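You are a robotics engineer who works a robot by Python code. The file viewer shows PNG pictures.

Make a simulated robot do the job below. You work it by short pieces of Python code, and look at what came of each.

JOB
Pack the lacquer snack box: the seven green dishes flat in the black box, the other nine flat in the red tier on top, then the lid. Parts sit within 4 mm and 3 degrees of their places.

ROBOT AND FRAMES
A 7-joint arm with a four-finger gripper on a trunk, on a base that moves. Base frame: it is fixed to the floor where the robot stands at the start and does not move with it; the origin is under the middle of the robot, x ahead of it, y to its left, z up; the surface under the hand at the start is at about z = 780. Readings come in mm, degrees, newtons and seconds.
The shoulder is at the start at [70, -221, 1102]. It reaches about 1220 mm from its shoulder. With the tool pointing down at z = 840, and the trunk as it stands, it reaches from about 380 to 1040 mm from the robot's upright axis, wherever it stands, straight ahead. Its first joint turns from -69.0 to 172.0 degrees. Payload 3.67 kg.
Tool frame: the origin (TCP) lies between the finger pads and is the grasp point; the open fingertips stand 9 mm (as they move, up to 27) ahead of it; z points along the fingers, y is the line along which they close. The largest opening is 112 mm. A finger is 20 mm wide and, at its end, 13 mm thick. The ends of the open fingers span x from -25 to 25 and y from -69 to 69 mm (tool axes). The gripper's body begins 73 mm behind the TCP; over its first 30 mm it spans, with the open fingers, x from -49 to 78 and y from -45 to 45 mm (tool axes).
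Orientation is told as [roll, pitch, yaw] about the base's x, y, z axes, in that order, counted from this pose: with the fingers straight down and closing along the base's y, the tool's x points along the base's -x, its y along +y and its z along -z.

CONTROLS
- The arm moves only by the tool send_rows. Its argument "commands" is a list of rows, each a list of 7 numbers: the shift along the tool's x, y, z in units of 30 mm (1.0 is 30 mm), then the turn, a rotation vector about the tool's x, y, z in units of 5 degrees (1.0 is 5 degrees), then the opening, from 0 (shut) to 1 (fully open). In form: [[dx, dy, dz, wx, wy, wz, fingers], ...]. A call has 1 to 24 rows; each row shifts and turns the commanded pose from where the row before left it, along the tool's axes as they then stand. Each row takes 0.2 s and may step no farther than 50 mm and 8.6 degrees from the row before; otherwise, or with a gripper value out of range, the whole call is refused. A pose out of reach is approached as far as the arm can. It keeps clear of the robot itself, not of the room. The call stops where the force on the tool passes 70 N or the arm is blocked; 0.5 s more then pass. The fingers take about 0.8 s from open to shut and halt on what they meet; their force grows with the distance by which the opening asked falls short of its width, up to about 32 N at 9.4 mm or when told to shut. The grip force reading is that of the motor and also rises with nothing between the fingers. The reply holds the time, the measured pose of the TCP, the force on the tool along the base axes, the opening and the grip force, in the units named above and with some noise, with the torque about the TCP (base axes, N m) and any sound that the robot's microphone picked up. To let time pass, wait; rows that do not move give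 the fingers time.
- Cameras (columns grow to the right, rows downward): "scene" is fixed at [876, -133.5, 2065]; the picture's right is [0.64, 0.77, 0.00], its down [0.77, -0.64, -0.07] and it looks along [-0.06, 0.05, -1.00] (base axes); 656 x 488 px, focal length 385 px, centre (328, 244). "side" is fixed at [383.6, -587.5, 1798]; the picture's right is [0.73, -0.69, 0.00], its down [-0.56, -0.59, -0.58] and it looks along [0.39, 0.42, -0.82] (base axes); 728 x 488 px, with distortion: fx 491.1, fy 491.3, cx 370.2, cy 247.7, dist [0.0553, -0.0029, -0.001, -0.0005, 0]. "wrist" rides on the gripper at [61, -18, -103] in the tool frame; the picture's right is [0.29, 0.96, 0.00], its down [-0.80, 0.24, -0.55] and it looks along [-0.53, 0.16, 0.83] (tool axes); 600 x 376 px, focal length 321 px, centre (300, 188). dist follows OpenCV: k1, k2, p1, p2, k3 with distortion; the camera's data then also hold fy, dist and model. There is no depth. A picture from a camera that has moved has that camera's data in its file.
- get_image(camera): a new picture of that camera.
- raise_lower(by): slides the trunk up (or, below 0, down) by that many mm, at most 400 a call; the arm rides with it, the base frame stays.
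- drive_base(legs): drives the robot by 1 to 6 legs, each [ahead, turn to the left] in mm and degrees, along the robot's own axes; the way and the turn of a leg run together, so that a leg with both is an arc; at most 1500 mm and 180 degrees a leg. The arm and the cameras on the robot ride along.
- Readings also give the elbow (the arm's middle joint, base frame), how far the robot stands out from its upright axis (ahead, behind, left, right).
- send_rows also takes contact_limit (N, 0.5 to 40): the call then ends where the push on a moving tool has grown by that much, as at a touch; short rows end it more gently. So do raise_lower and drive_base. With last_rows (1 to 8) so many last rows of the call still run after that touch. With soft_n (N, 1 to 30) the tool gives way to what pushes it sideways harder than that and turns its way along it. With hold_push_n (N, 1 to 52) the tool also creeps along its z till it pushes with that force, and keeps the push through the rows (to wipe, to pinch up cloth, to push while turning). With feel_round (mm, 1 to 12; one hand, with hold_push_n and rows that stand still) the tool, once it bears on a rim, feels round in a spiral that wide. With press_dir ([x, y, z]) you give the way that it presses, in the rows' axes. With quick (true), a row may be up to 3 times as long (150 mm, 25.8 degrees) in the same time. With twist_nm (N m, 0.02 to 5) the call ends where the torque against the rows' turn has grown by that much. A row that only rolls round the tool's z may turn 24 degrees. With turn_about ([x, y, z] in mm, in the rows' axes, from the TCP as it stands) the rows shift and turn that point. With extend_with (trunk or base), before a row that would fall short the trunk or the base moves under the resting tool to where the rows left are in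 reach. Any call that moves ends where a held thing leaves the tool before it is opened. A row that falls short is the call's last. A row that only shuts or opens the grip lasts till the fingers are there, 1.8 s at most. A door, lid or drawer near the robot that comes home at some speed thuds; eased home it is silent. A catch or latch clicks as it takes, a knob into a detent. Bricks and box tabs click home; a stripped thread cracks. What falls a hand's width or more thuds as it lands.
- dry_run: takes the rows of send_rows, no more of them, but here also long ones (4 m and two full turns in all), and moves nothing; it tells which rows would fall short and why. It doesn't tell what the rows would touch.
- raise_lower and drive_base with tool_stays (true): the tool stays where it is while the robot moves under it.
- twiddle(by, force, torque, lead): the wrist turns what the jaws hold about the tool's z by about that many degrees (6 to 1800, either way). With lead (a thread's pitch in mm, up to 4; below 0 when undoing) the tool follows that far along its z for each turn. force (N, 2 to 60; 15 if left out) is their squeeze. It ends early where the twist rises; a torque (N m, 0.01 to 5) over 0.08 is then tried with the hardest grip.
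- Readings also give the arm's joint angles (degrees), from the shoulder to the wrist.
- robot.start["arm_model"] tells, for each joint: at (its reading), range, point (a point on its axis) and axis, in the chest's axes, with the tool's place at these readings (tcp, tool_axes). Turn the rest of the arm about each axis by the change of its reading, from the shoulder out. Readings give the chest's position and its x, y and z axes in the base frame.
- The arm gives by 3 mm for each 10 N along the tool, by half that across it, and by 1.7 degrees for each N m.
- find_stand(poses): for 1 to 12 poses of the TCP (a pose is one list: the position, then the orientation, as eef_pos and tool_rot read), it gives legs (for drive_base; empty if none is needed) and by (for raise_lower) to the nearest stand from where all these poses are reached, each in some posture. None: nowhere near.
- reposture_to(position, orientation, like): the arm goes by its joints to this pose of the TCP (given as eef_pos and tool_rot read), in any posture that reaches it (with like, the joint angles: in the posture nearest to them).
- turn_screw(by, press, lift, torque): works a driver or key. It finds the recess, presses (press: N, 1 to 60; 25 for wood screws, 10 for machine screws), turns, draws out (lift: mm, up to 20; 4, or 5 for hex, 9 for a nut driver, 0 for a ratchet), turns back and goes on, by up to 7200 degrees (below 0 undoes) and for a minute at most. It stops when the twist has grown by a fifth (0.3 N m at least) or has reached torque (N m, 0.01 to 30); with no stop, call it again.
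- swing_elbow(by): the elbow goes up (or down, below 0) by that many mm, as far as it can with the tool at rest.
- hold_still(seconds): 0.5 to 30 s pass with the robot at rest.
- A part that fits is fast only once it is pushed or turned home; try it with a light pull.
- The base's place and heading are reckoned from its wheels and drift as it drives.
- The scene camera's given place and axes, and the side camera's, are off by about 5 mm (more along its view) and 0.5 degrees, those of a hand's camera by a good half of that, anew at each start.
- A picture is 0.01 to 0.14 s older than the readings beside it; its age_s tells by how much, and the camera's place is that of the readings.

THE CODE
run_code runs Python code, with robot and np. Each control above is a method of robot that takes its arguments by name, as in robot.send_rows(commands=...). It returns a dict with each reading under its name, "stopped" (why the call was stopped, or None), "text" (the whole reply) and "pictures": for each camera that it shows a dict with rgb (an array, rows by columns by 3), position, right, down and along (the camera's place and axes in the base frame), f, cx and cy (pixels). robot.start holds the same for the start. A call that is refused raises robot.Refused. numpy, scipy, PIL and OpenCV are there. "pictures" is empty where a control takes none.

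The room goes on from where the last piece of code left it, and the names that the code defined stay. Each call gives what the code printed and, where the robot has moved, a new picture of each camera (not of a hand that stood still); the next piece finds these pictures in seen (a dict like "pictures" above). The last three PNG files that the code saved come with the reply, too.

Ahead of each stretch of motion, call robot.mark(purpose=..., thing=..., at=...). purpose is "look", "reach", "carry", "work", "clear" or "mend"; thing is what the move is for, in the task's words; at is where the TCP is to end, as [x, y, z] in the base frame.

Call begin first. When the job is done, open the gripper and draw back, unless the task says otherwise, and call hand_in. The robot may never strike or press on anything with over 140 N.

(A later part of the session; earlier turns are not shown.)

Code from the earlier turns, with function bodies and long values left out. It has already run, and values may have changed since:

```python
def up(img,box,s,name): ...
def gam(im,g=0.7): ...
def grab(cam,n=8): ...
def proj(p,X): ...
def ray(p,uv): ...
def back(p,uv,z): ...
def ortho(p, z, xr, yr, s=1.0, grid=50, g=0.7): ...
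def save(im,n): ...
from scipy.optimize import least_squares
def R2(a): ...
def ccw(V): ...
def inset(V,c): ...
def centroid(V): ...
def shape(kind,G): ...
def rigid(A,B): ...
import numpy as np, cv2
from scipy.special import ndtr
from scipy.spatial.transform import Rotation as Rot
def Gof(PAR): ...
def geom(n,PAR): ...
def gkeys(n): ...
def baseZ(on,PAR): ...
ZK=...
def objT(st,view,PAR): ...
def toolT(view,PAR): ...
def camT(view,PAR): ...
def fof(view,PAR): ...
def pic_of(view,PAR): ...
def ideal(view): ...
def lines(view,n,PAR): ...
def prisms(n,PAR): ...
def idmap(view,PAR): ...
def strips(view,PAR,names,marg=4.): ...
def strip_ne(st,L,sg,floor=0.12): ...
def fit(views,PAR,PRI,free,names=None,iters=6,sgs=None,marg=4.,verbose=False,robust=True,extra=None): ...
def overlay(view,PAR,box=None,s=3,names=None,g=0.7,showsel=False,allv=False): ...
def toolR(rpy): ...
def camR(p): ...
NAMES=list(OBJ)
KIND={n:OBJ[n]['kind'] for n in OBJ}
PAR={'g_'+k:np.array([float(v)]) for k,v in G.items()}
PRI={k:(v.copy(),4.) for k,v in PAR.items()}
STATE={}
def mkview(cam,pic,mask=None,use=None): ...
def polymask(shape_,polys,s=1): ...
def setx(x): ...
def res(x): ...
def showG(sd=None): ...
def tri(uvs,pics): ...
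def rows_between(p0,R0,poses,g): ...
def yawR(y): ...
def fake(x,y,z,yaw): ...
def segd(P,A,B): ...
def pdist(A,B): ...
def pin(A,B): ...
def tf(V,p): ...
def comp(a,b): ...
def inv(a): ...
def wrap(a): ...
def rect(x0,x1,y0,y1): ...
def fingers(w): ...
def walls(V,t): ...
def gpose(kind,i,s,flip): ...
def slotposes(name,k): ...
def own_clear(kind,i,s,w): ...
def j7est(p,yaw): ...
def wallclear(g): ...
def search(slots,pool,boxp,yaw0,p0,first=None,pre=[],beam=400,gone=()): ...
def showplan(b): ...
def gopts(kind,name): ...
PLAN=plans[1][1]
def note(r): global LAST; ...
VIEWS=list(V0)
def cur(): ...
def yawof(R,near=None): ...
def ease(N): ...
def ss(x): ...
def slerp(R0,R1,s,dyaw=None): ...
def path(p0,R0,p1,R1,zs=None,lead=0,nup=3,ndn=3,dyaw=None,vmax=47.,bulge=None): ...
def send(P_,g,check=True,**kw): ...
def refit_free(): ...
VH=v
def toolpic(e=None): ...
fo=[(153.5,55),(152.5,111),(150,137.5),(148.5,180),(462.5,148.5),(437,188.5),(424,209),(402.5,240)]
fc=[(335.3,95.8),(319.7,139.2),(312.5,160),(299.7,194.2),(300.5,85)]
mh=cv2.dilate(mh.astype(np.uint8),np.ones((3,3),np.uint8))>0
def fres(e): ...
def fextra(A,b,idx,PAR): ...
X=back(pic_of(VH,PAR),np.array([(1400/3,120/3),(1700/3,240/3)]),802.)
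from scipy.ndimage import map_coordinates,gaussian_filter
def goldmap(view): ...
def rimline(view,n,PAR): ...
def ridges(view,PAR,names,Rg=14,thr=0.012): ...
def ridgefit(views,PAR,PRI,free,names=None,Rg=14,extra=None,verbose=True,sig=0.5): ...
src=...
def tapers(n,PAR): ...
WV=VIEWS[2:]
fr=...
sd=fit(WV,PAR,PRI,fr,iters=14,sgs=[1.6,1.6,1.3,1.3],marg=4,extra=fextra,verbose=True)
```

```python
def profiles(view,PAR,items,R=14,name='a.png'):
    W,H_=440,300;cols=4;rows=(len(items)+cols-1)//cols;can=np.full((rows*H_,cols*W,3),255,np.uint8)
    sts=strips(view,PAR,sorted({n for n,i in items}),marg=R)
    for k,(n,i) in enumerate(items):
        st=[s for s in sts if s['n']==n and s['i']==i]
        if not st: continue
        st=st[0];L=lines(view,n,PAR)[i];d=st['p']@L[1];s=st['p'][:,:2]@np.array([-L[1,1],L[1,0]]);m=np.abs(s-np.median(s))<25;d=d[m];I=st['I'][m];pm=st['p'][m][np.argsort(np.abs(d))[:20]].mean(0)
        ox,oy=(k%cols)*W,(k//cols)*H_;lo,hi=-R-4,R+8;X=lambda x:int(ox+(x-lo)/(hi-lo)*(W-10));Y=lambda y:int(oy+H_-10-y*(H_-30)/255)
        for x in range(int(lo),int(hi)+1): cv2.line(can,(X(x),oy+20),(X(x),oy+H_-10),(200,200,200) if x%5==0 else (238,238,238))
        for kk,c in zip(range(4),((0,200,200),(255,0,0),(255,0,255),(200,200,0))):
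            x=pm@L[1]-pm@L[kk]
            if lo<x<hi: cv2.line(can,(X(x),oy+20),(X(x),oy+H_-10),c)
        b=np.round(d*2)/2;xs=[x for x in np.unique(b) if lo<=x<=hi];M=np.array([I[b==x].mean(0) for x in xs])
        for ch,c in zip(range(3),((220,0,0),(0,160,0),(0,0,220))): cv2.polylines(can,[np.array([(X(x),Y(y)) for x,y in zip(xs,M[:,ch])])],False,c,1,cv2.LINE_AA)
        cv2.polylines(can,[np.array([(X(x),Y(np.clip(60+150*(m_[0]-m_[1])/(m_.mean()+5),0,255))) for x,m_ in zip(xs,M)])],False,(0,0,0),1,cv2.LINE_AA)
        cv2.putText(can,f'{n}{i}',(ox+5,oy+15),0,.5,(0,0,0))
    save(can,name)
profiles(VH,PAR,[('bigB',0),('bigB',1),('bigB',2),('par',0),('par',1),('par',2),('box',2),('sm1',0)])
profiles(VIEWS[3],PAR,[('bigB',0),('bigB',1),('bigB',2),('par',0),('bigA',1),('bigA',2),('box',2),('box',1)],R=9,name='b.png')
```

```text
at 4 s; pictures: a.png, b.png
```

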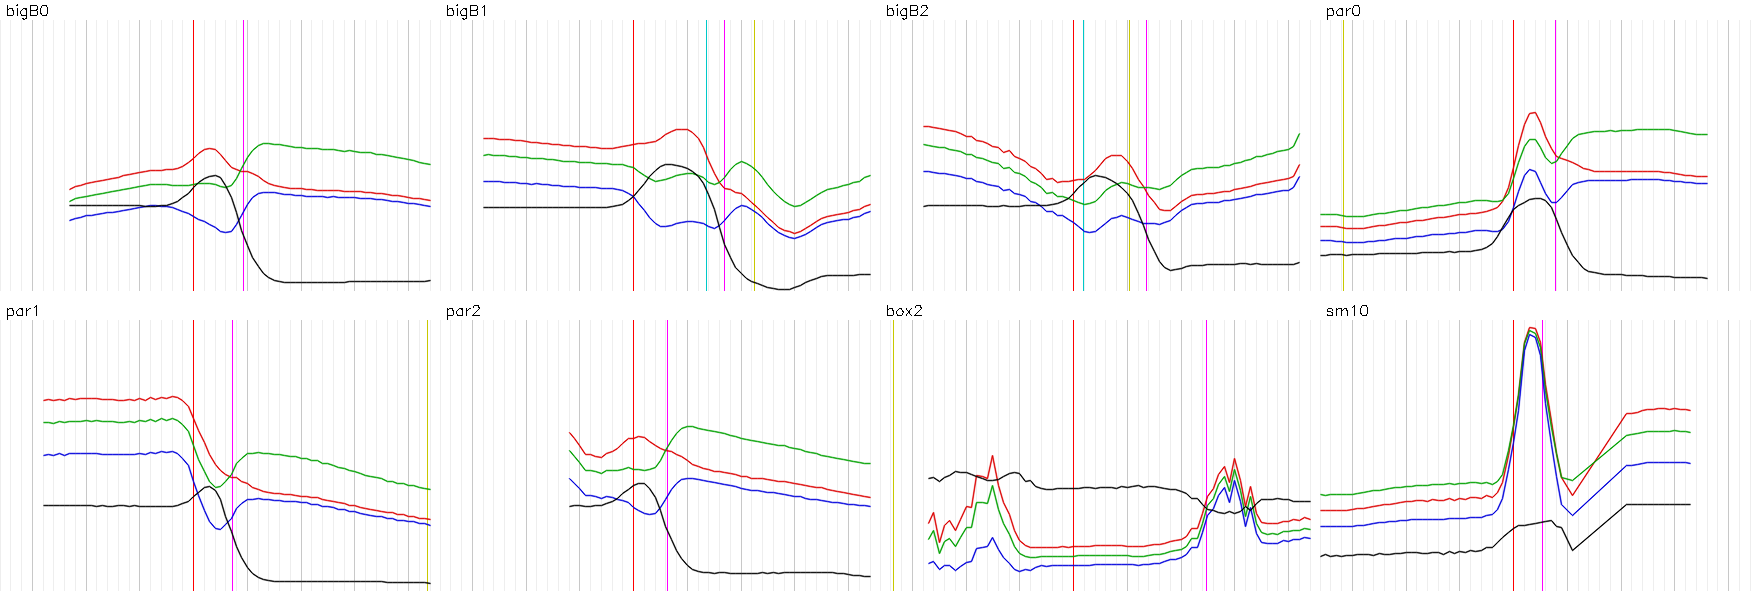

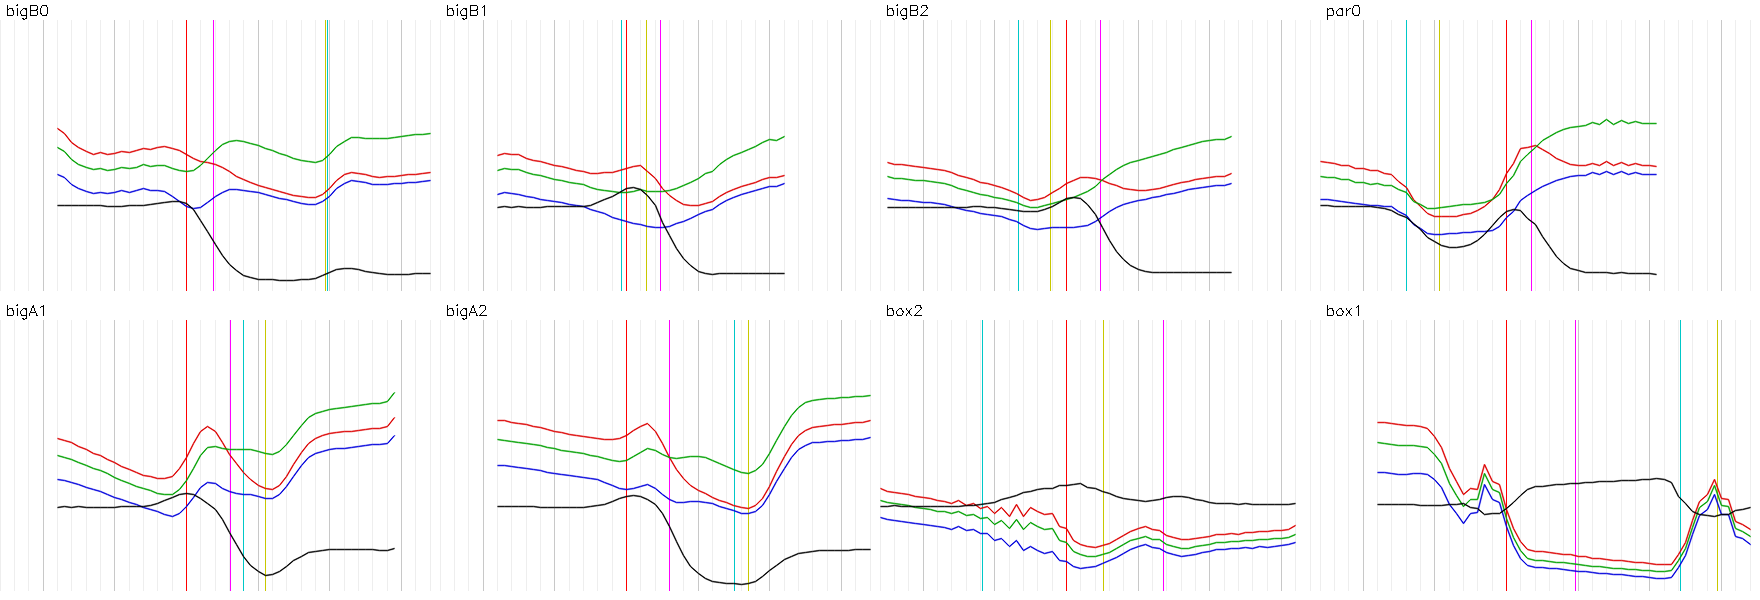

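```python
src2=r'''
from scipy.ndimage import map_coordinates,gaussian_filter1d
def chroma(view):
    if '_ch' not in view:
        I=view['pic']['rgb'].astype(float);m=I.mean(-1)+5
        view['_ch']=np.stack([(I[...,0]-I[...,1])/m,((I[...,0]+I[...,1])/2-I[...,2])/m,m],-1)
    return view['_ch']
LEV={'gold':(.31,.40),'green':(-.27,.17),'blue':(-.30,-.55),'white':(.04,.11),'yellow':(.27,.85)}
def colof(n): return 'yellow' if n=='oct' else ('blue' if KIND[n]=='qB' else 'white' if KIND[n]=='qA' else 'green')
def feats(view,n,PAR):
    # per feature type: corner points (world) and radius of the round edge
    V,t,zb,zf,zt=geom(n,PAR);Ro,to=objT(view['state'][n],view,PAR);G=Gof(PAR)
    W=lambda P_,z:np.c_[P_,np.full(len(P_),z)]@Ro.T+to
    if KIND[n]=='lid': return {'OT':(W(inset(V,1.),zt-1.),1.),'OB':(W(inset(V,1.),zb+1),1.)}
    if KIND[n] in('box','tier'):
        rb=G['rb'];return {'OT':(W(inset(V,rb),zt-rb),rb),'OB':(W(inset(V,1.),zb+1),1.),'IT':(W(inset(V,t-rb),zt-rb),-rb)}
    return {'rim':(W(inset(V,t/2),zt-t/2),0.),'OB':(W(inset(V,G['tpo']),zb),0.)}
def planeN(C,i,r,pos):
    a,b=C[i],C[(i+1)%len(C)];nr=np.cross(b-pos,a-pos);nr/=np.linalg.norm(nr)   # positive = inward
    if r: nr=np.cross(b-r*nr-pos,a-r*nr-pos);nr/=np.linalg.norm(nr)
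    return nr
def measure(view,PAR,names=None,Rg=8):
    ch=chroma(view);pic=pic_of(view,PAR);h,w=ch.shape[:2];ID=idmap(view,PAR);out=[];pos=pic['position']
    mk=view['mask'] if view.get('mask') is not None else np.zeros((h,w),bool);sg={'wrist':1.35,'side':1.0,'scene':.8}[view['cam']]
    for n in names or view.get('use') or view['state']:
        if n not in view['state']: continue
        F=feats(view,n,PAR);j=NAMES.index(n);dish='rim' in F;N=len(F['OB'][0])
        for i in range(N):
          for ft in F:
            if ft=='IT' and KIND[n]!='tier': continue
            if ft=='IT' and not view.get('useIT'): continue
            C,r=F[ft];a,b=C[i],C[(i+1)%N];L=np.linalg.norm(b-a);nr=planeN(C,i,r,pos)
            ang=lambda k:np.arccos(np.clip(np.dot(*[(C[(k+s_)%N]-C[k%N])/np.linalg.norm(C[(k+s_)%N]-C[k%N]) for s_ in(1,-1)]),-1,1))
            m0,m1=[(1.5+4.5/np.tan(ang(k)/2)) if dish else 10. for k in(i,i+1)]
            u=np.arange(m0,L-m1,.5)[:,None]/L;X=a+u*(b-a)-r*nr;zc=(X-pos)@pic['along'];X=X[zc>30]
            if len(X)<4: continue
            q=proj(pic,X);ok=(q[:,0]>3)&(q[:,0]<w-3)&(q[:,1]>3)&(q[:,1]<h-3);q=q[ok];X=X[ok]
            if len(q)<4: continue
            cl=np.r_[0,np.cumsum(np.linalg.norm(np.diff(q,axis=0),axis=1))]
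            if cl[-1]<(8 if view['cam']=='wrist' else 5): continue
            sv=np.arange(0,cl[-1],1.);q=np.stack([np.interp(sv,cl,q[:,k]) for k in(0,1)],1);X=np.stack([np.interp(sv,cl,X[:,k]) for k in range(3)],1)
            nn=np.array([nr@pic['right'],nr@pic['down']]);kk=np.linalg.norm(nn);nn/=kk
            top=F['rim' if dish else 'OT'];nT=planeN(top[0],i,top[1],pos);nB=planeN(F['OB'][0],i,F['OB'][1],pos)
            dist_to=lambda nx:ray(pic,q)@nx*pic['f']/np.hypot(nx@pic['right'],nx@pic['down'])
            hw=geom(n,PAR)[1]/2*pic['f']/((X-pos)@pic['along'])/kk if dish else np.zeros(len(q))
            gap=(dist_to(nB)-dist_to(nT))   # how far the foot shows outside the top
            iy,ix=q[:,1].astype(int),q[:,0].astype(int)
            if ft=='rim': good=~mk[iy,ix]&(ID[iy,ix]//32==j)
            else:
                qi=np.clip(q+nn*(2 if dish else 1.5)*(-1 if ft=='IT' else 1),0,[w-1,h-1]).astype(int);qo=np.clip(q-nn*3.5,0,[w-1,h-1]).astype(int)
                io=ID[qo[:,1],qo[:,0]]
                good=~mk[iy,ix]&((ID[qi[:,1],qi[:,0]]//32==j)|dish&(io<0))
                if ft!='IT': good&=(io<0)|(dish&(io//32==j))|((not dish)&(io//32==j))|((KIND[n]=='tier')&(io//32==NAMES.index('box')))
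                if ft=='OB': good&=(gap-hw>(4 if dish else 2))&(view['state'][n][1]=='table' or KIND[n]=='tier')
                if ft=='OT': good&=gap<-.5
            if good.sum()<(8 if view['cam']=='wrist' else 5): continue
            st=.25;Wd=3.5 if view['cam']=='wrist' else 2.2;E=int((Rg+hw.max()+Wd+2)/st);offs=np.arange(-E,E+1)*st;Pq=q[:,None]+offs[None,:,None]*nn
            co=[Pq[...,1]-.5,Pq[...,0]-.5];val=(map_coordinates(mk.astype(float),co,order=1,cval=1)<.01)&good[:,None]
            Sg=np.stack([map_coordinates(ch[...,k],co,order=1,mode='nearest') for k in range(3)],-1)
            gi=np.nonzero(good)[0];segs=[s_ for run in np.split(gi,np.nonzero(np.diff(gi)>1)[0]+1) if len(run)>=4 for s_ in np.array_split(run,max(1,int(round(len(run)/12))))]
            if not segs: continue
            cand=np.arange(-int(Rg/st),int(Rg/st)+1);costs=[]
            for s_ in segs:
                wv=val[s_].mean(0);pr=(Sg[s_]*val[s_][...,None]).sum(0)/np.maximum(val[s_].sum(0),1)[:,None];wv=(wv>.6)*1.;h_=hw[s_].mean()
                K=int((h_+Wd)/st);x=np.arange(-K,K+1)*st;idx=E+cand[:,None]+np.arange(-K,K+1)[None];Y=pr[idx];Wt=wv[idx]
                if ft=='rim':
                    B=np.stack([1-ndtr((x+h_)/sg),ndtr((x+h_)/sg)-ndtr((x-h_)/sg),ndtr((x-h_)/sg)],1);g_=gap[s_].mean()
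                    mu=[(.13,.2),LEV['gold'],LEV[colof(n)]];lam=[.02,1.5,1.5]
                    if g_>h_+.5:
                        wall=ndtr((x+g_)/sg)-ndtr((x+h_)/sg);B[:,0]-=wall;B=np.c_[B,wall];mu.append(tuple(np.array(LEV[colof(n)])*.6+np.array([.13,.2])*.4));lam.append(.7)
                    if view['state'][n][1]=='table': lam[0]=2.
                    mu=np.array(mu);lam=np.array(lam);A_=np.einsum('cx,xa,xb->cab',Wt,B,B)+np.diag(lam);b_=np.einsum('cx,xa,cxk->cak',Wt,B,Y[...,:2])+lam[:,None]*mu
                    Cc=np.linalg.solve(A_,b_);rs=Y[...,:2]-np.einsum('xa,cak->cxk',B,Cc);cst=(Wt[...,None]*rs**2).sum((1,2))+(lam[:,None]*(Cc-mu)**2).sum((1,2))
                    cst=cst+(1-Wt).sum(1)*.0012+(Wt[:,np.abs(x)<h_+1.5].min(1)<.5)*.3;costs.append(np.log(cst+.02))
                else:
                    if dish:
                        dv=np.array(LEV[colof(n)])-[.13,.2];sig_=Y[...,:2]@dv/np.linalg.norm(dv)*3 if colof(n)!='white' else None
                        if sig_ is None: costs=[];break
                        sig_=sig_*Y[...,2]/Y[:,K:K+1,2]*0+sig_
                    elif KIND[n]=='tier': sig_=Y[...,0]*Y[...,2]/60*(-1 if ft=='IT' else 1)
                    else: sig_=-Y[...,2]/60
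                    ker=x*np.exp(-.5*(x/(sg*.8))**2);ker/=np.abs(ker).sum()/2;rsp=sig_@ker*(Wt[:,np.abs(x)<2.5].min(1)>.5);costs.append(-np.sqrt(np.maximum(rsp,0)+.01)*3)
            if not costs: continue
            costs=np.array(costs);sm=np.array([s_.mean() for s_ in segs]);sn=(sm-sm.mean())/max(np.ptp(sm)/2,1);best=(1e9,0,0)
            tm=min(Rg,np.ptp(sm)*.05,6);pen=.15*(cand*st/Rg)**2
            for tl in np.arange(-np.floor(tm*4),np.floor(tm*4)+1)/4:
                ii=np.clip(np.arange(len(cand))[None]+np.round(tl*sn/st).astype(int)[:,None],0,len(cand)-1);c_=np.take_along_axis(costs,ii,1).mean(0)+pen;k=np.argmin(c_)
                if c_[k]<best[0]: best=(c_[k],k,tl)
            pts=[];ds=[]
            for s_,c_,z_ in zip(segs,costs,sn):
                k0=int(best[1]+round(best[2]*z_/st));lo,hi=max(k0-5,0),min(k0+6,len(cand))
                if hi-lo<3: continue
                k=lo+np.argmin(c_[lo:hi])
                if k in(lo,hi-1): continue
                if ft=='rim' and c_[k]>np.log(.25): continue
                if ft!='rim' and c_[k]>-1.0: continue
                d=(cand[k]+.5*(c_[k-1]-c_[k+1])/(c_[k-1]-2*c_[k]+c_[k+1]+1e-12))*st;pts.append(q[s_].mean(0)+nn*d if view['cam']=='wrist' else q[s_[len(s_)//2]]+nn*d);ds.append(d)
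            if len(pts)>=max(1,len(segs)*.35):
                s0={'rim':.3,'OB':.7,'OT':.4,'IT':.6}[ft]*(1 if view['cam']=='wrist' else 1.3)
                out.append(dict(n=n,i=i,ft=ft,q=np.array(pts),off=np.mean(ds),sig=s0*np.sqrt((len(pts)+2)/2.5)))
    return out
def remeasure(view,PAR,names=None,Rg=8):
    ms=measure(view,PAR,names,Rg);view['M']=[m for m in view.get('M',[]) if names and m['n'] not in names]+ms
def mres(view,n,ms,PAR):
    pic=pic_of(view,PAR);F=feats(view,n,PAR);out=[]
    for m in ms:
        nr=planeN(F[m['ft']][0],m['i'],F[m['ft']][1],pic['position']);out.append(ray(pic,m['q'])@nr*pic['f']/np.hypot(nr@pic['right'],nr@pic['down']))
    return out
def solve(views,PAR,PRI,free,iters=5,names=None,extra=None):
    free=list(dict.fromkeys(free));idx={};N=0
    for k in free: idx[k]=N;N+=len(PAR[k])
    x0={k:PAR[k].copy() for k in free};cache={}
    for it in range(iters):
        A=np.zeros((N,N));b=np.zeros(N)
        for vi,v in enumerate(views):
            for n in dict.fromkeys(m['n'] for m in v.get('M',[])):
                if names and n not in names: continue
                keys=[k for k in dict.fromkeys(['cam_'+v['cam'],v.get('ekey'),v['state'][n][0]]+['g_'+x for x in gkeys(n)+ZK[v['state'][n][1]]+['tx','ty','rb']]) if k in idx]
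                if not keys: continue
                ms=[m for m in v['M'] if m['n']==n];rl=mres(v,n,ms,PAR);r=np.concatenate(rl)
                if (vi,n) not in cache or it==2:
                    J=[];cols=[]
                    for k in keys:
                        for a in range(len(PAR[k])):
                            PAR[k][a]+=1e-3;J.append((np.concatenate(mres(v,n,ms,PAR))-r)/1e-3);PAR[k][a]-=1e-3;cols.append(idx[k]+a)
                    cache[vi,n]=(np.array(J).T,cols)
                J,cols=cache[vi,n];sg=np.concatenate([np.full(len(m['q']),m['sig']) for m in ms]);w=1/sg**2/(1+(r/(0.8 if it>=2 else 5.))**2)
                A[np.ix_(cols,cols)]+=J.T@(J*w[:,None]);b[cols]-=J.T@(w*r)
        for k in free:
            m,sd=PRI.get(k,(x0[k],20.));sd=np.broadcast_to(sd,PAR[k].shape);sl=np.arange(idx[k],idx[k]+len(PAR[k]));A[sl,sl]+=1/sd**2;b[sl]+=(m-PAR[k])/sd**2
        fextra(A,b,idx,PAR)
        if extra: extra(A,b,idx,PAR)
        dx=np.linalg.solve(A,b)
        for k in free: PAR[k]+=dx[idx[k]:idx[k]+len(PAR[k])]
    sd=np.sqrt(np.diag(np.linalg.inv(A)))
    return {k:sd[idx[k]:idx[k]+len(PAR[k])] for k in free}
def report(v,names=None):
    s=[]
    for n in dict.fromkeys(m['n'] for m in v['M']):
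        if names and n not in names: continue
        ms=[m for m in v['M'] if m['n']==n];s+=[f"{n}.{m['i']}{'' if m['ft']=='rim' else m['ft']}({r[0]:.1f},{r[-1]:.1f})" if len(r)>1 else f"{n}.{m['i']}{'' if m['ft']=='rim' else m['ft']}({r[0]:.1f})" for m,r in zip(ms,mres(v,n,ms,PAR))]
    print(v['cam'],' '.join(s))
def ov(view,box=None,s=3,names=None,g=0.7):
    pic=pic_of(view,PAR);im=gam(np.clip(pic['rgb'],0,255),g).copy();h,w=im.shape[:2]
    x0,y0,x1,y1=box or (0,0,w,h);im=cv2.resize(im[y0:y1,x0:x1],None,fx=s,fy=s,interpolation=cv2.INTER_CUBIC)
    def dot(q,col,r):
        q=(q-[x0,y0])*s-.5
        if 0<=q[0]<im.shape[1] and 0<=q[1]<im.shape[0]: cv2.circle(im,(int(q[0]*16),int(q[1]*16)),r,col,-1,cv2.LINE_AA,4)
    for n in names or view['state']:
        for ft,(C,r) in feats(view,n,PAR).items():
            if ft=='OB' and (KIND[n] not in('box','tier')): continue
            for i in range(len(C)):
                a,b=C[i],C[(i+1)%len(C)];u=np.linspace(0,1,max(int(np.linalg.norm(b-a)/4),3))[:,None];X=a+u*(b-a)-r*planeN(C,i,r,pic['position']);X=X[(X-pic['position'])@pic['along']>20]
                if len(X):
                    for q in proj(pic,X): dot(q,{'rim':(255,0,0),'OT':(255,0,0),'IT':(255,0,255),'OB':(0,255,255)}[ft],14)
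    for m in view.get('M',[]):
        for q in m['q']: dot(q,(0,0,255),26)
    return im
'''
open('fit2.py','w').write(src2);exec(src2)
PAR['g_rb']=np.array([1.5]);PRI['g_rb']=(np.array([1.5]),.5);PAR['g_t'][0]=3.4
PAR['g_W'][0]=254;PAR['g_Hb'][0]=35;PAR['g_tb'][0]=6
ch=chroma(VH);print([ch[y,x].round(2) for x,y in((200,40),(450,80),(480,47),(60,200),(295,300))])
gk=lambda *a:['g_'+k for k in a]
fr=['cam_wrist','e_start']+gk('z0','L','c','H','tpo','Hb','W','Ro')+[n+'_0' for n in('bigA','bigB','par','sm1','sm2','oct','box')]
for Rg in(7,4,3):
    for v in WV: remeasure(v,PAR,Rg=Rg)
    sd=solve(WV,PAR,PRI,fr,iters=8)
    showG(sd);print(PAR['cam_wrist'].round(2),sd['cam_wrist'].round(2),PAR['e_start'].round(2))
for v in WV: report(v)
save(ov(VH),'a.png');save(ov(VIEWS[3],(100,0,500,300),4),'b.png');save(ov(VIEWS[2],(100,40,500,340),4),'c.png')
```

```text
[array([1.4000e-01, 2.3000e-01, 1.5512e+02]), array([ -0.29,   0.21, 141.96]), array([  0.29,   0.55, 105.85]), array([ 0.16,  0.22, 61.6 ]), array([  0.34,   0.95, 105.77])]
{'L': ((234.31), (1.71)), 'c': ((-0.11), (0.3)), 'Ro': ((48.28), (0.28)), 'c2': (2.5), 'L2': (238.0), 't': (3.4), 'H': ((24.46), (0.73)), 'fl': (3.53), 'W': ((250.07), (1.69)), 'tb': (6.0), 'Hb': ((35.25), (1.93)), 'flb': (7.57), 'Hr': (40.76), 'flr': (9.0), 'Hl': (7.49), 'Wl': (253.87), 'z0': ((785.91), (1.61)), 'foot': (4.0), 'tl': (5.0), 'tx': (0.0), 'ty': (0.0), 'tpo': ((3.88), (0.58)), 'tpi': (1.65), 'bpi': (1.0), 'rb': (1.5)}
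[-1.07 -0.28  1.63 -0.06 -0.12 -0.13 -0.09] [0.65 0.44 1.12 0.1  0.05 0.14 0.26] [-1.67  0.81  0.54 -0.   -0.01  0.15]
{'L': ((233.91), (1.71)), 'c': ((-0.18), (0.29)), 'Ro': ((48.38), (0.25)), 'c2': (2.5), 'L2': (238.0), 't': (3.4), 'H': ((24.47), (0.75)), 'fl': (3.53), 'W': ((249.96), (1.69)), 'tb': (6.0), 'Hb': ((35.2), (1.93)), 'flb': (7.57), 'Hr': (40.76), 'flr': (9.0), 'Hl': (7.49), 'Wl': (253.87), 'z0': ((786.06), (1.62)), 'foot': (4.0), 'tl': (5.0), 'tx': (0.0), 'ty': (0.0), 'tpo': ((3.98), (0.6)), 'tpi': (1.65), 'bpi': (1.0), 'rb': (1.5)}
[-1.08 -0.3   1.6  -0.07 -0.11 -0.13 -0.06] [0.65 0.44 1.12 0.1  0.05 0.14 0.26] [-1.61  0.83  0.57 -0.   -0.02  0.16]
{'L': ((234.1), (1.68)), 'c': ((-0.16), (0.29)), 'Ro': ((48.38), (0.25)), 'c2': (2.5), 'L2': (238.0), 't': (3.4), 'H': ((24.73), (0.67)), 'fl': (3.53), 'W': ((250.09), (1.68)), 'tb': (6.0), 'Hb': ((35.3), (1.93)), 'flb': (7.57), 'Hr': (40.76), 'flr': (9.0), 'Hl': (7.49), 'Wl': (253.87), 'z0': ((785.57), (1.45)), 'foot': (4.0), 'tl': (5.0), 'tx': (0.0), 'ty': (0.0), 'tpo': ((4.14), (0.56)), 'tpi': (1.65), 'bpi': (1.0), 'rb': (1.5)}
[-1.16 -0.26  1.72 -0.06 -0.11 -0.14 -0.06] [0.64 0.43 1.09 0.09 0.05 0.14 0.26] [-1.65  0.79  0.62 -0.   -0.02  0.16]
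wrist bigA.0(1.2,0.3) bigA.1(0.1,0.0) bigA.2(-0.0,0.4) bigB.0(-0.2,-0.3) bigB.1(-0.1,-0.2) bigB.2(-0.5,0.0) bigB.2OB(0.4,0.3) par.0(-0.4,0.3) par.0OB(0.1,0.4) par.1(-0.0,-0.0) par.2(-0.3,0.2) par.3(1.1,-0.2) sm1.0(0.0,0.0) sm1.1(0.1,0.3) sm1.2(0.0,-0.0) oct.0(-0.1) oct.1(0.1) oct.2(0.3) oct.3(-0.8) oct.3OB(0.9) oct.4(0.7) oct.4OB(0.8) oct.5(-0.9) oct.5OB(0.8) oct.6(0.3) oct.7(0.1) box.0OT(2.0) box.1OT(0.1,-0.2) box.3OB(0.2,-0.5)
wrist bigA.1(0.2,0.2) bigA.2(0.1,0.2) bigB.0(0.2,0.1) bigB.1(0.5,0.3) bigB.2(-0.1,0.7) par.0(-0.2,0.5) par.0OB(0.2,0.7) par.1(0.0,0.1) par.2(-0.0,0.2) par.3(0.4,-0.1) sm1.0(0.2,0.3) sm1.0OB(0.1,0.4) sm1.1(0.2,0.3) sm1.2(0.1,0.0) sm2.0(0.1,0.0) sm2.1(0.2,-0.2) sm2.1OB(0.2,0.2) sm2.2(-0.2,0.3) sm2.2OB(0.2,-0.0) oct.0(-0.3,-0.0) oct.1(0.0) oct.2(0.1) oct.3(-0.6) oct.3OB(1.0) oct.4(0.0,-0.2) oct.4OB(0.9) oct.5(0.1) oct.6(-0.0) oct.7(-0.2) box.1OT(-0.1,-0.1) box.2OB(0.3,0.4)
wrist bigB.0(0.4,0.0) bigB.1(0.1,0.2) bigB.2(0.4,-0.2) par.0(0.0,0.2) par.0OB(-0.5,0.0) par.1(-0.0,0.0) par.2(-0.0,-0.2) par.3OB(-0.0,-0.3) box.2OB(0.5,-0.4) sm1.0OB(-0.6,-0.4) sm1.1(-0.0,-0.2)
at 4 s; pictures: a.png, b.png, c.png
```

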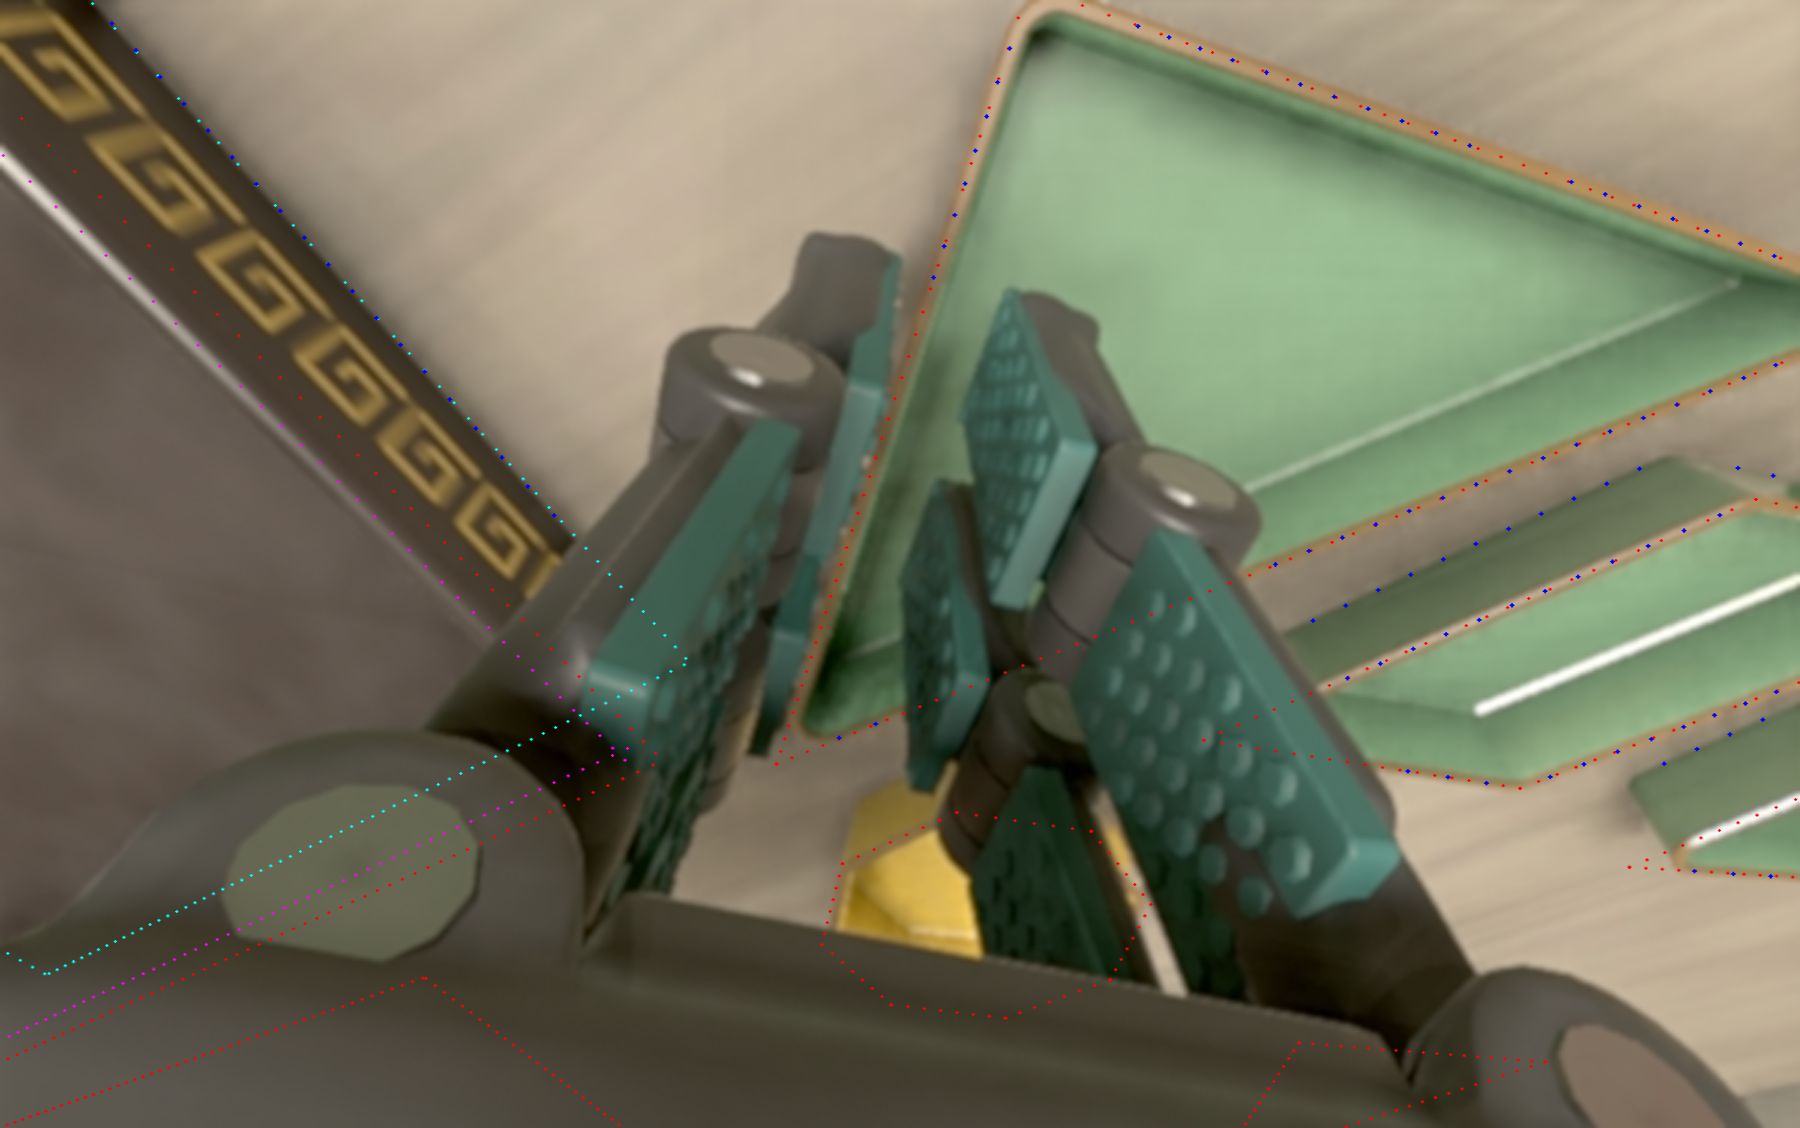

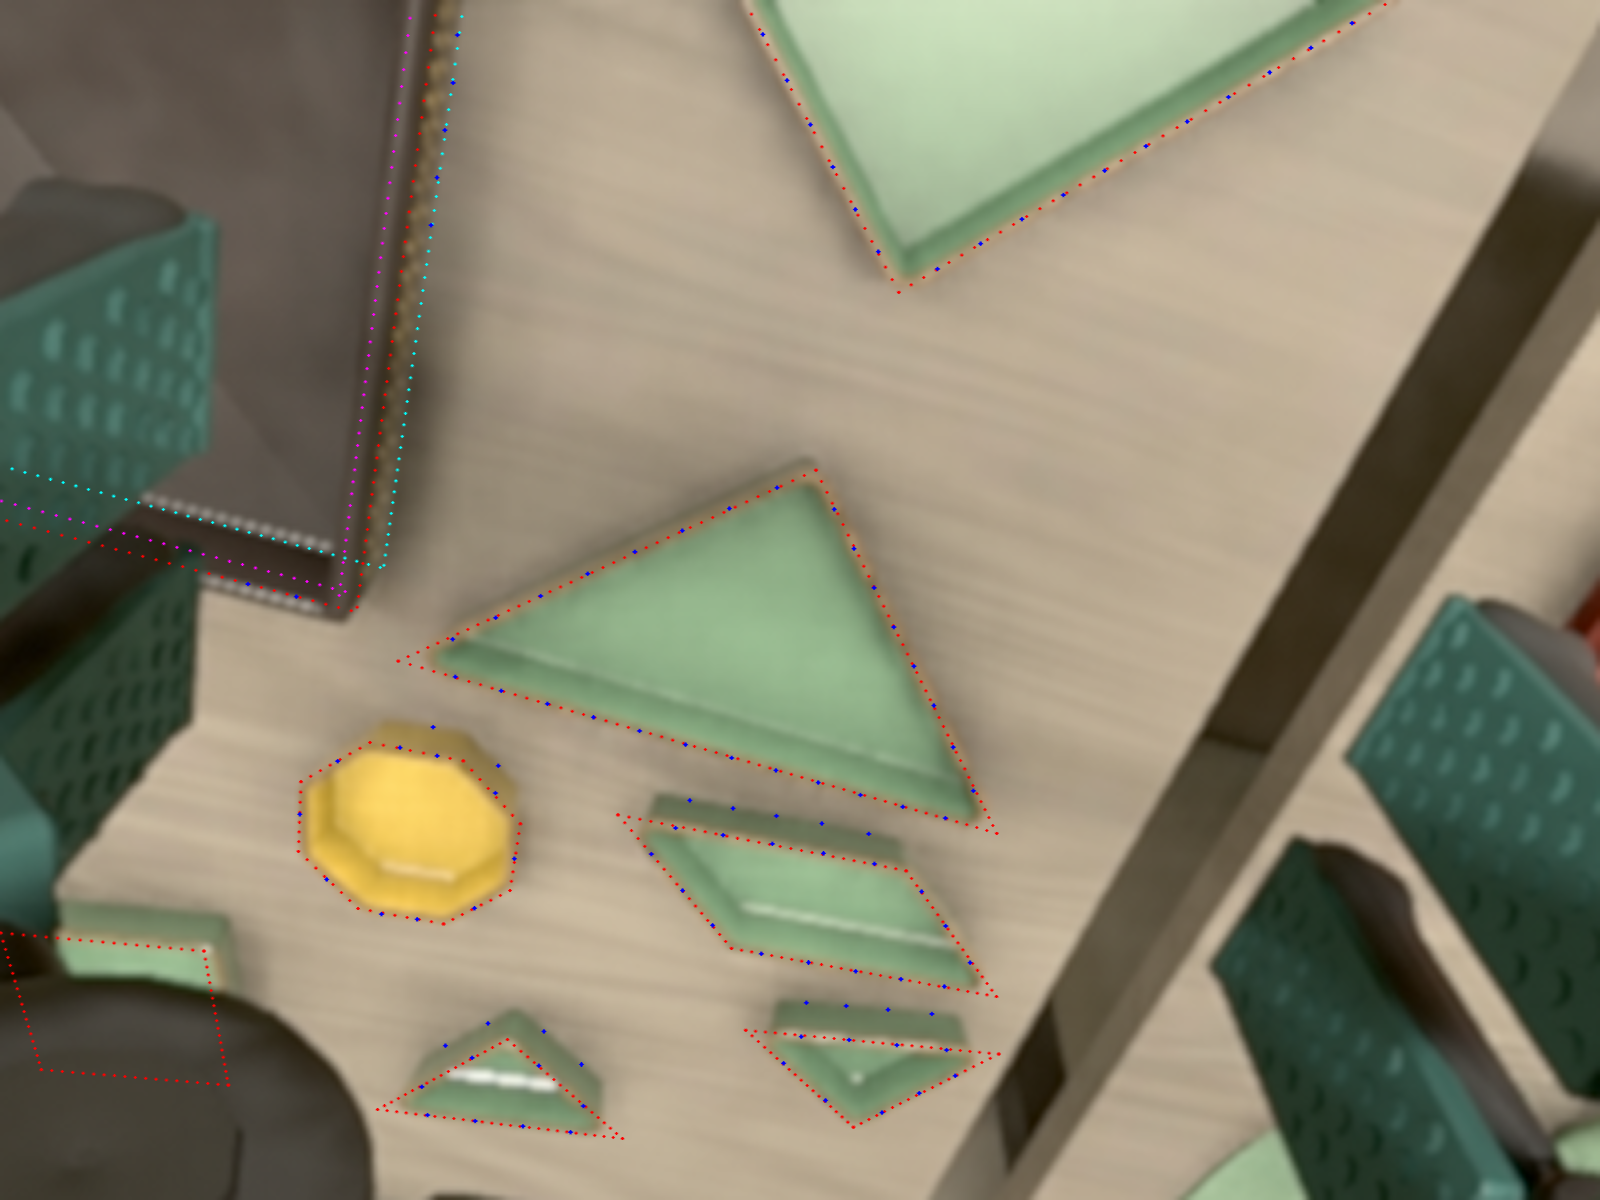

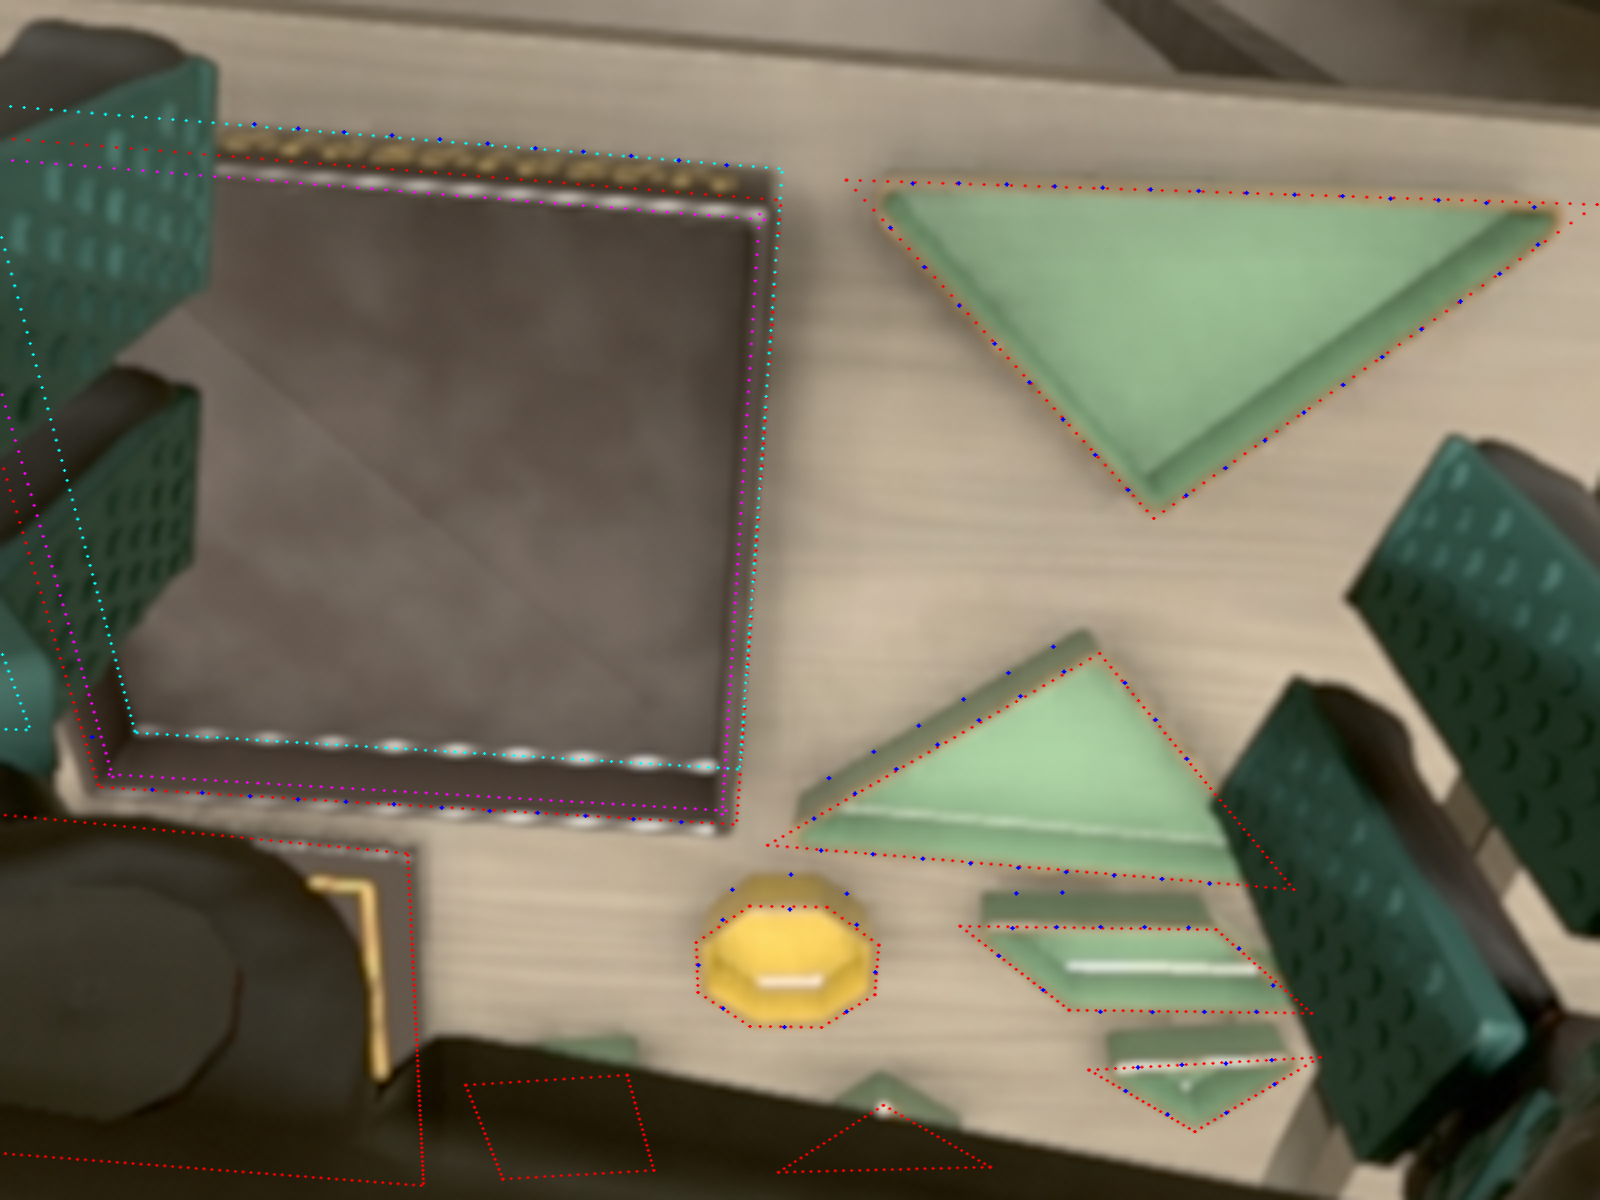

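```python
FL=np.diag([-1.,1,-1]);TIP=27.
def T4(R,t): T=np.eye(4);T[:3,:3]=R;T[:3,3]=t;return T
def Rz(a): return Rot.from_euler('z',a,degrees=True).as_matrix()
def graspT(kind,i,s,flip,depth,lean):
    G=Gof(PAR);V=shape(kind,G);a,b=V[i],V[(i+1)%len(V)];e=np.r_[(b-a)/np.linalg.norm(b-a),0];n=np.array([-e[1],e[0],0])
    t,H=(G['tb'],G['Hr']) if kind=='tier' else (G['t'],G['H'])
    R=Rot.from_rotvec(e*np.radians(lean)).as_matrix()@Rz(np.degrees(np.arctan2(e[1],e[0]))+180*flip)@FL
    tip=np.r_[(a+b)/2,H-depth]+e*s+n*(t/2+(depth-t/2)*np.tan(np.radians(lean)))
    return T4(R,tip-TIP*R[:,2])
def worldT(n): return T4(*objT(STATE[n],dict(zip(('tt','Rt'),cur())),PAR))
def line_to(T,steps,back_=0.):
    return [(T[:3,3]-T[:3,2]*d,T[:3,:3]) for d in steps]
o=PLAN[0];LEAN=7.
Tg=graspT('big',o['side'],o['s'],o['flip'],14.,LEAN);Tw=worldT('bigB')@Tg
print(Tw.round(3),'tip',(Tw[:3,3]+TIP*Tw[:3,2]).round(1),'centre',PAR['bigB_0'])
p0,R0=cur()
P_=[((p0+Tw[:3,3]-Tw[:3,2]*28)/2,slerp(R0,Tw[:3,:3],.5))]+line_to(Tw,[28,20,10,0])
robot.mark(purpose='reach',thing='large green triangle dish',at=Tw[:3,3].round(1).tolist())
r=send(P_,13/112,contact_limit=6)
```

```text
[[-8.24000e-01  5.62000e-01  6.90000e-02  7.28604e+02]
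 [ 5.66000e-01  8.18000e-01  1.00000e-01  3.24891e+02]
 [-0.00000e+00  1.22000e-01 -9.93000e-01  8.23097e+02]
 [ 0.00000e+00  0.00000e+00  0.00000e+00  1.00000e+00]] tip [730.5 327.6 796.3] centre [757.76159887 372.0952251  100.50609719]
t 6.0 stop None eef [729.6, 324.6, 822.6] [6.8, 0.1, -34.5] | via cam [730.  323.3 822.8] [  6.74   0.04 -34.6 ] | F [0.5, -0.1, 0.4] T [-0.01, -0.02, -0.02] w 13.7 g 0.1 J [136.3, -16.2, 32.1, 106.2, -25.5, -24.2, 103.6]
at 6 s; pictures: scene, wrist, side
```

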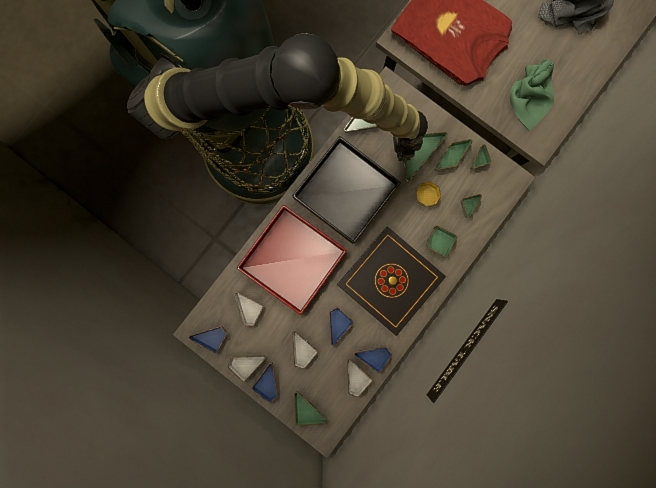

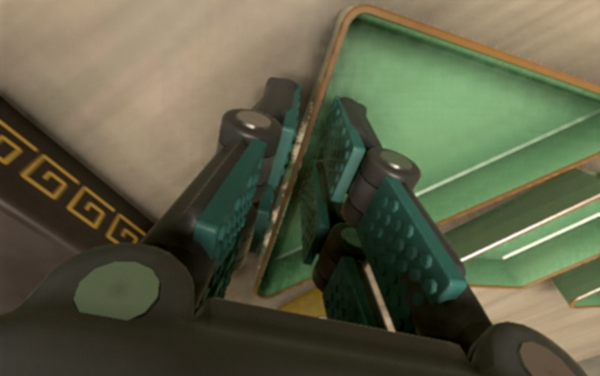

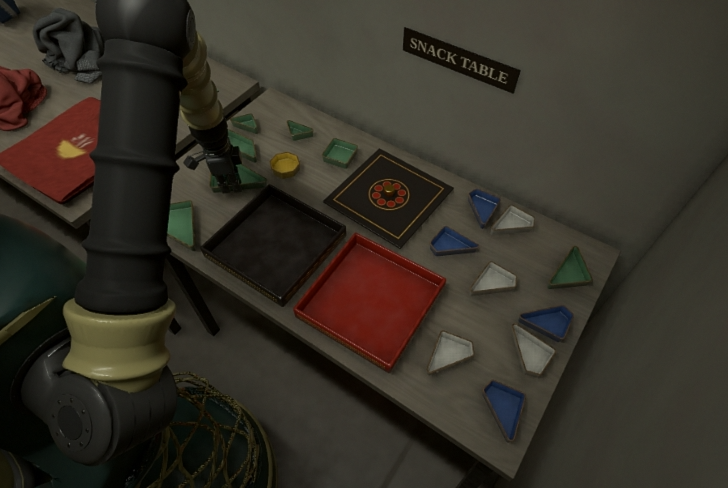

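```python
def wview(use,mask=None,n=16,esd=(.5,.5,.5,.06,.06,.06),keep=True):
    v=mkview('wrist',grab('wrist',n),mh if mask is None else mask,use=use);k='e%d'%len([q for q in PAR if q[0]=='e']);v['ekey']=k;PAR[k]=np.zeros(6);PRI[k]=(np.zeros(6),np.array(esd))
    if keep: WV.append(v)
    return v
for i,v in((3,VIEWS[3]),(4,VH)):
    v['ekey']='e_%d'%i;PAR[v['ekey']]=np.zeros(6);PRI[v['ekey']]=(np.zeros(6),np.array((.5,.5,.5,.06,.06,.06)))
PRI['e_start']=(np.zeros(6),np.array([3,3,.7,.07,.07,.3]))
v=wview(['bigB','par','box','sm1'])
remeasure(v,PAR,Rg=12);report(v)
# the far views blur the bead, so they count for less
for u in WV[:2]:
    u['M']=[m for m in u['M'] if not(m['n']=='box' and m['ft']=='OT')]
    for m in u['M']: m['sig']*=2
fr=['cam_wrist']+[u['ekey'] for u in WV]+gk('z0','L','c','H','tpo','Hb','Ro')+[n+'_0' for n in('bigA','bigB','par','sm1','sm2','oct','box')]
PAR['g_W'][0]=252
for Rg in(5,3):
    sd=solve(WV,PAR,PRI,fr,iters=8);remeasure(v,PAR,Rg=Rg)
sd=solve(WV,PAR,PRI,fr,iters=8)
showG(sd);print(PAR['cam_wrist'].round(2),sd['cam_wrist'].round(2),[PAR[u['ekey']].round(2) for u in WV])
for u in WV[2:]: report(u)
print((np.linalg.inv(T4(v['Rt'],v['tt']))@worldT('bigB')@Tg).round(3))
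save(ov(v),'a.png')
```

```text
<string>:79: RuntimeWarning: divide by zero encountered in divide
<string>:79: RuntimeWarning: invalid value encountered in divide
<string>:79: RuntimeWarning: invalid value encountered in multiply
wrist bigB.0(1.3,1.2) bigB.2(-3.4,-2.8) par.0OB(-1.8,-1.7) par.1(0.1,-0.0) par.3OB(5.1) box.2OB(1.9,1.1) sm1.0(-0.9,-1.0) sm1.1(-0.3,-0.0)
{'L': ((234.72), (2.26)), 'c': ((-0.05), (0.38)), 'Ro': ((48.33), (0.43)), 'c2': (2.5), 'L2': (238.0), 't': (3.4), 'H': ((25.15), (0.6)), 'fl': (3.53), 'W': (252.0), 'tb': (6.0), 'Hb': ((36.24), (3.0)), 'flb': (7.57), 'Hr': (40.76), 'flr': (9.0), 'Hl': (7.49), 'Wl': (253.87), 'z0': ((784.74), (1.62)), 'foot': (4.0), 'tl': (5.0), 'tx': (0.0), 'ty': (0.0), 'tpo': ((4.16), (0.56)), 'tpi': (1.65), 'bpi': (1.0), 'rb': (1.5)}
[-1.01  0.05  1.44  0.06 -0.08 -0.07 -0.03] [0.73 0.43 1.23 0.11 0.11 0.14 0.28] [array([-1.69,  1.16,  0.32,  0.02, -0.02,  0.13]), array([-0.04,  0.08, -0.13,  0.  ,  0.02, -0.  ]), array([-0.07, -0.62, -0.15, -0.01,  0.  , -0.01]), array([ 0.16,  0.5 ,  0.12, -0.01,  0.  ,  0.01])]
wrist bigB.0(0.2,0.0) bigB.1(0.1,0.1) bigB.2(0.4,-0.2) par.0(-0.0,0.3) par.0OB(-0.2,0.4) par.1(-0.0,0.0) par.2(0.0,-0.1) par.3OB(0.1,-0.2) box.2OB(-0.0,0.0) sm1.0OB(-0.2,0.0) sm1.1(0.1,-0.0)
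wrist bigB.0(0.2,-0.1) bigB.2(0.2,0.3) par.0OB(-0.2,-0.2) par.1(0.0,-0.0) par.3OB(0.3) box.2OB(0.1,-0.3) sm1.0(0.0,-0.0) sm1.1(-0.1,-0.0)
[[ 1.00e+00  1.00e-03 -1.00e-03  1.87e+00]
 [-1.00e-03  1.00e+00  5.00e-03 -4.20e-02]
 [ 1.00e-03 -5.00e-03  1.00e+00  5.12e-01]
 [ 0.00e+00  0.00e+00  0.00e+00  1.00e+00]]
at 6 s; pictures: a.png
```

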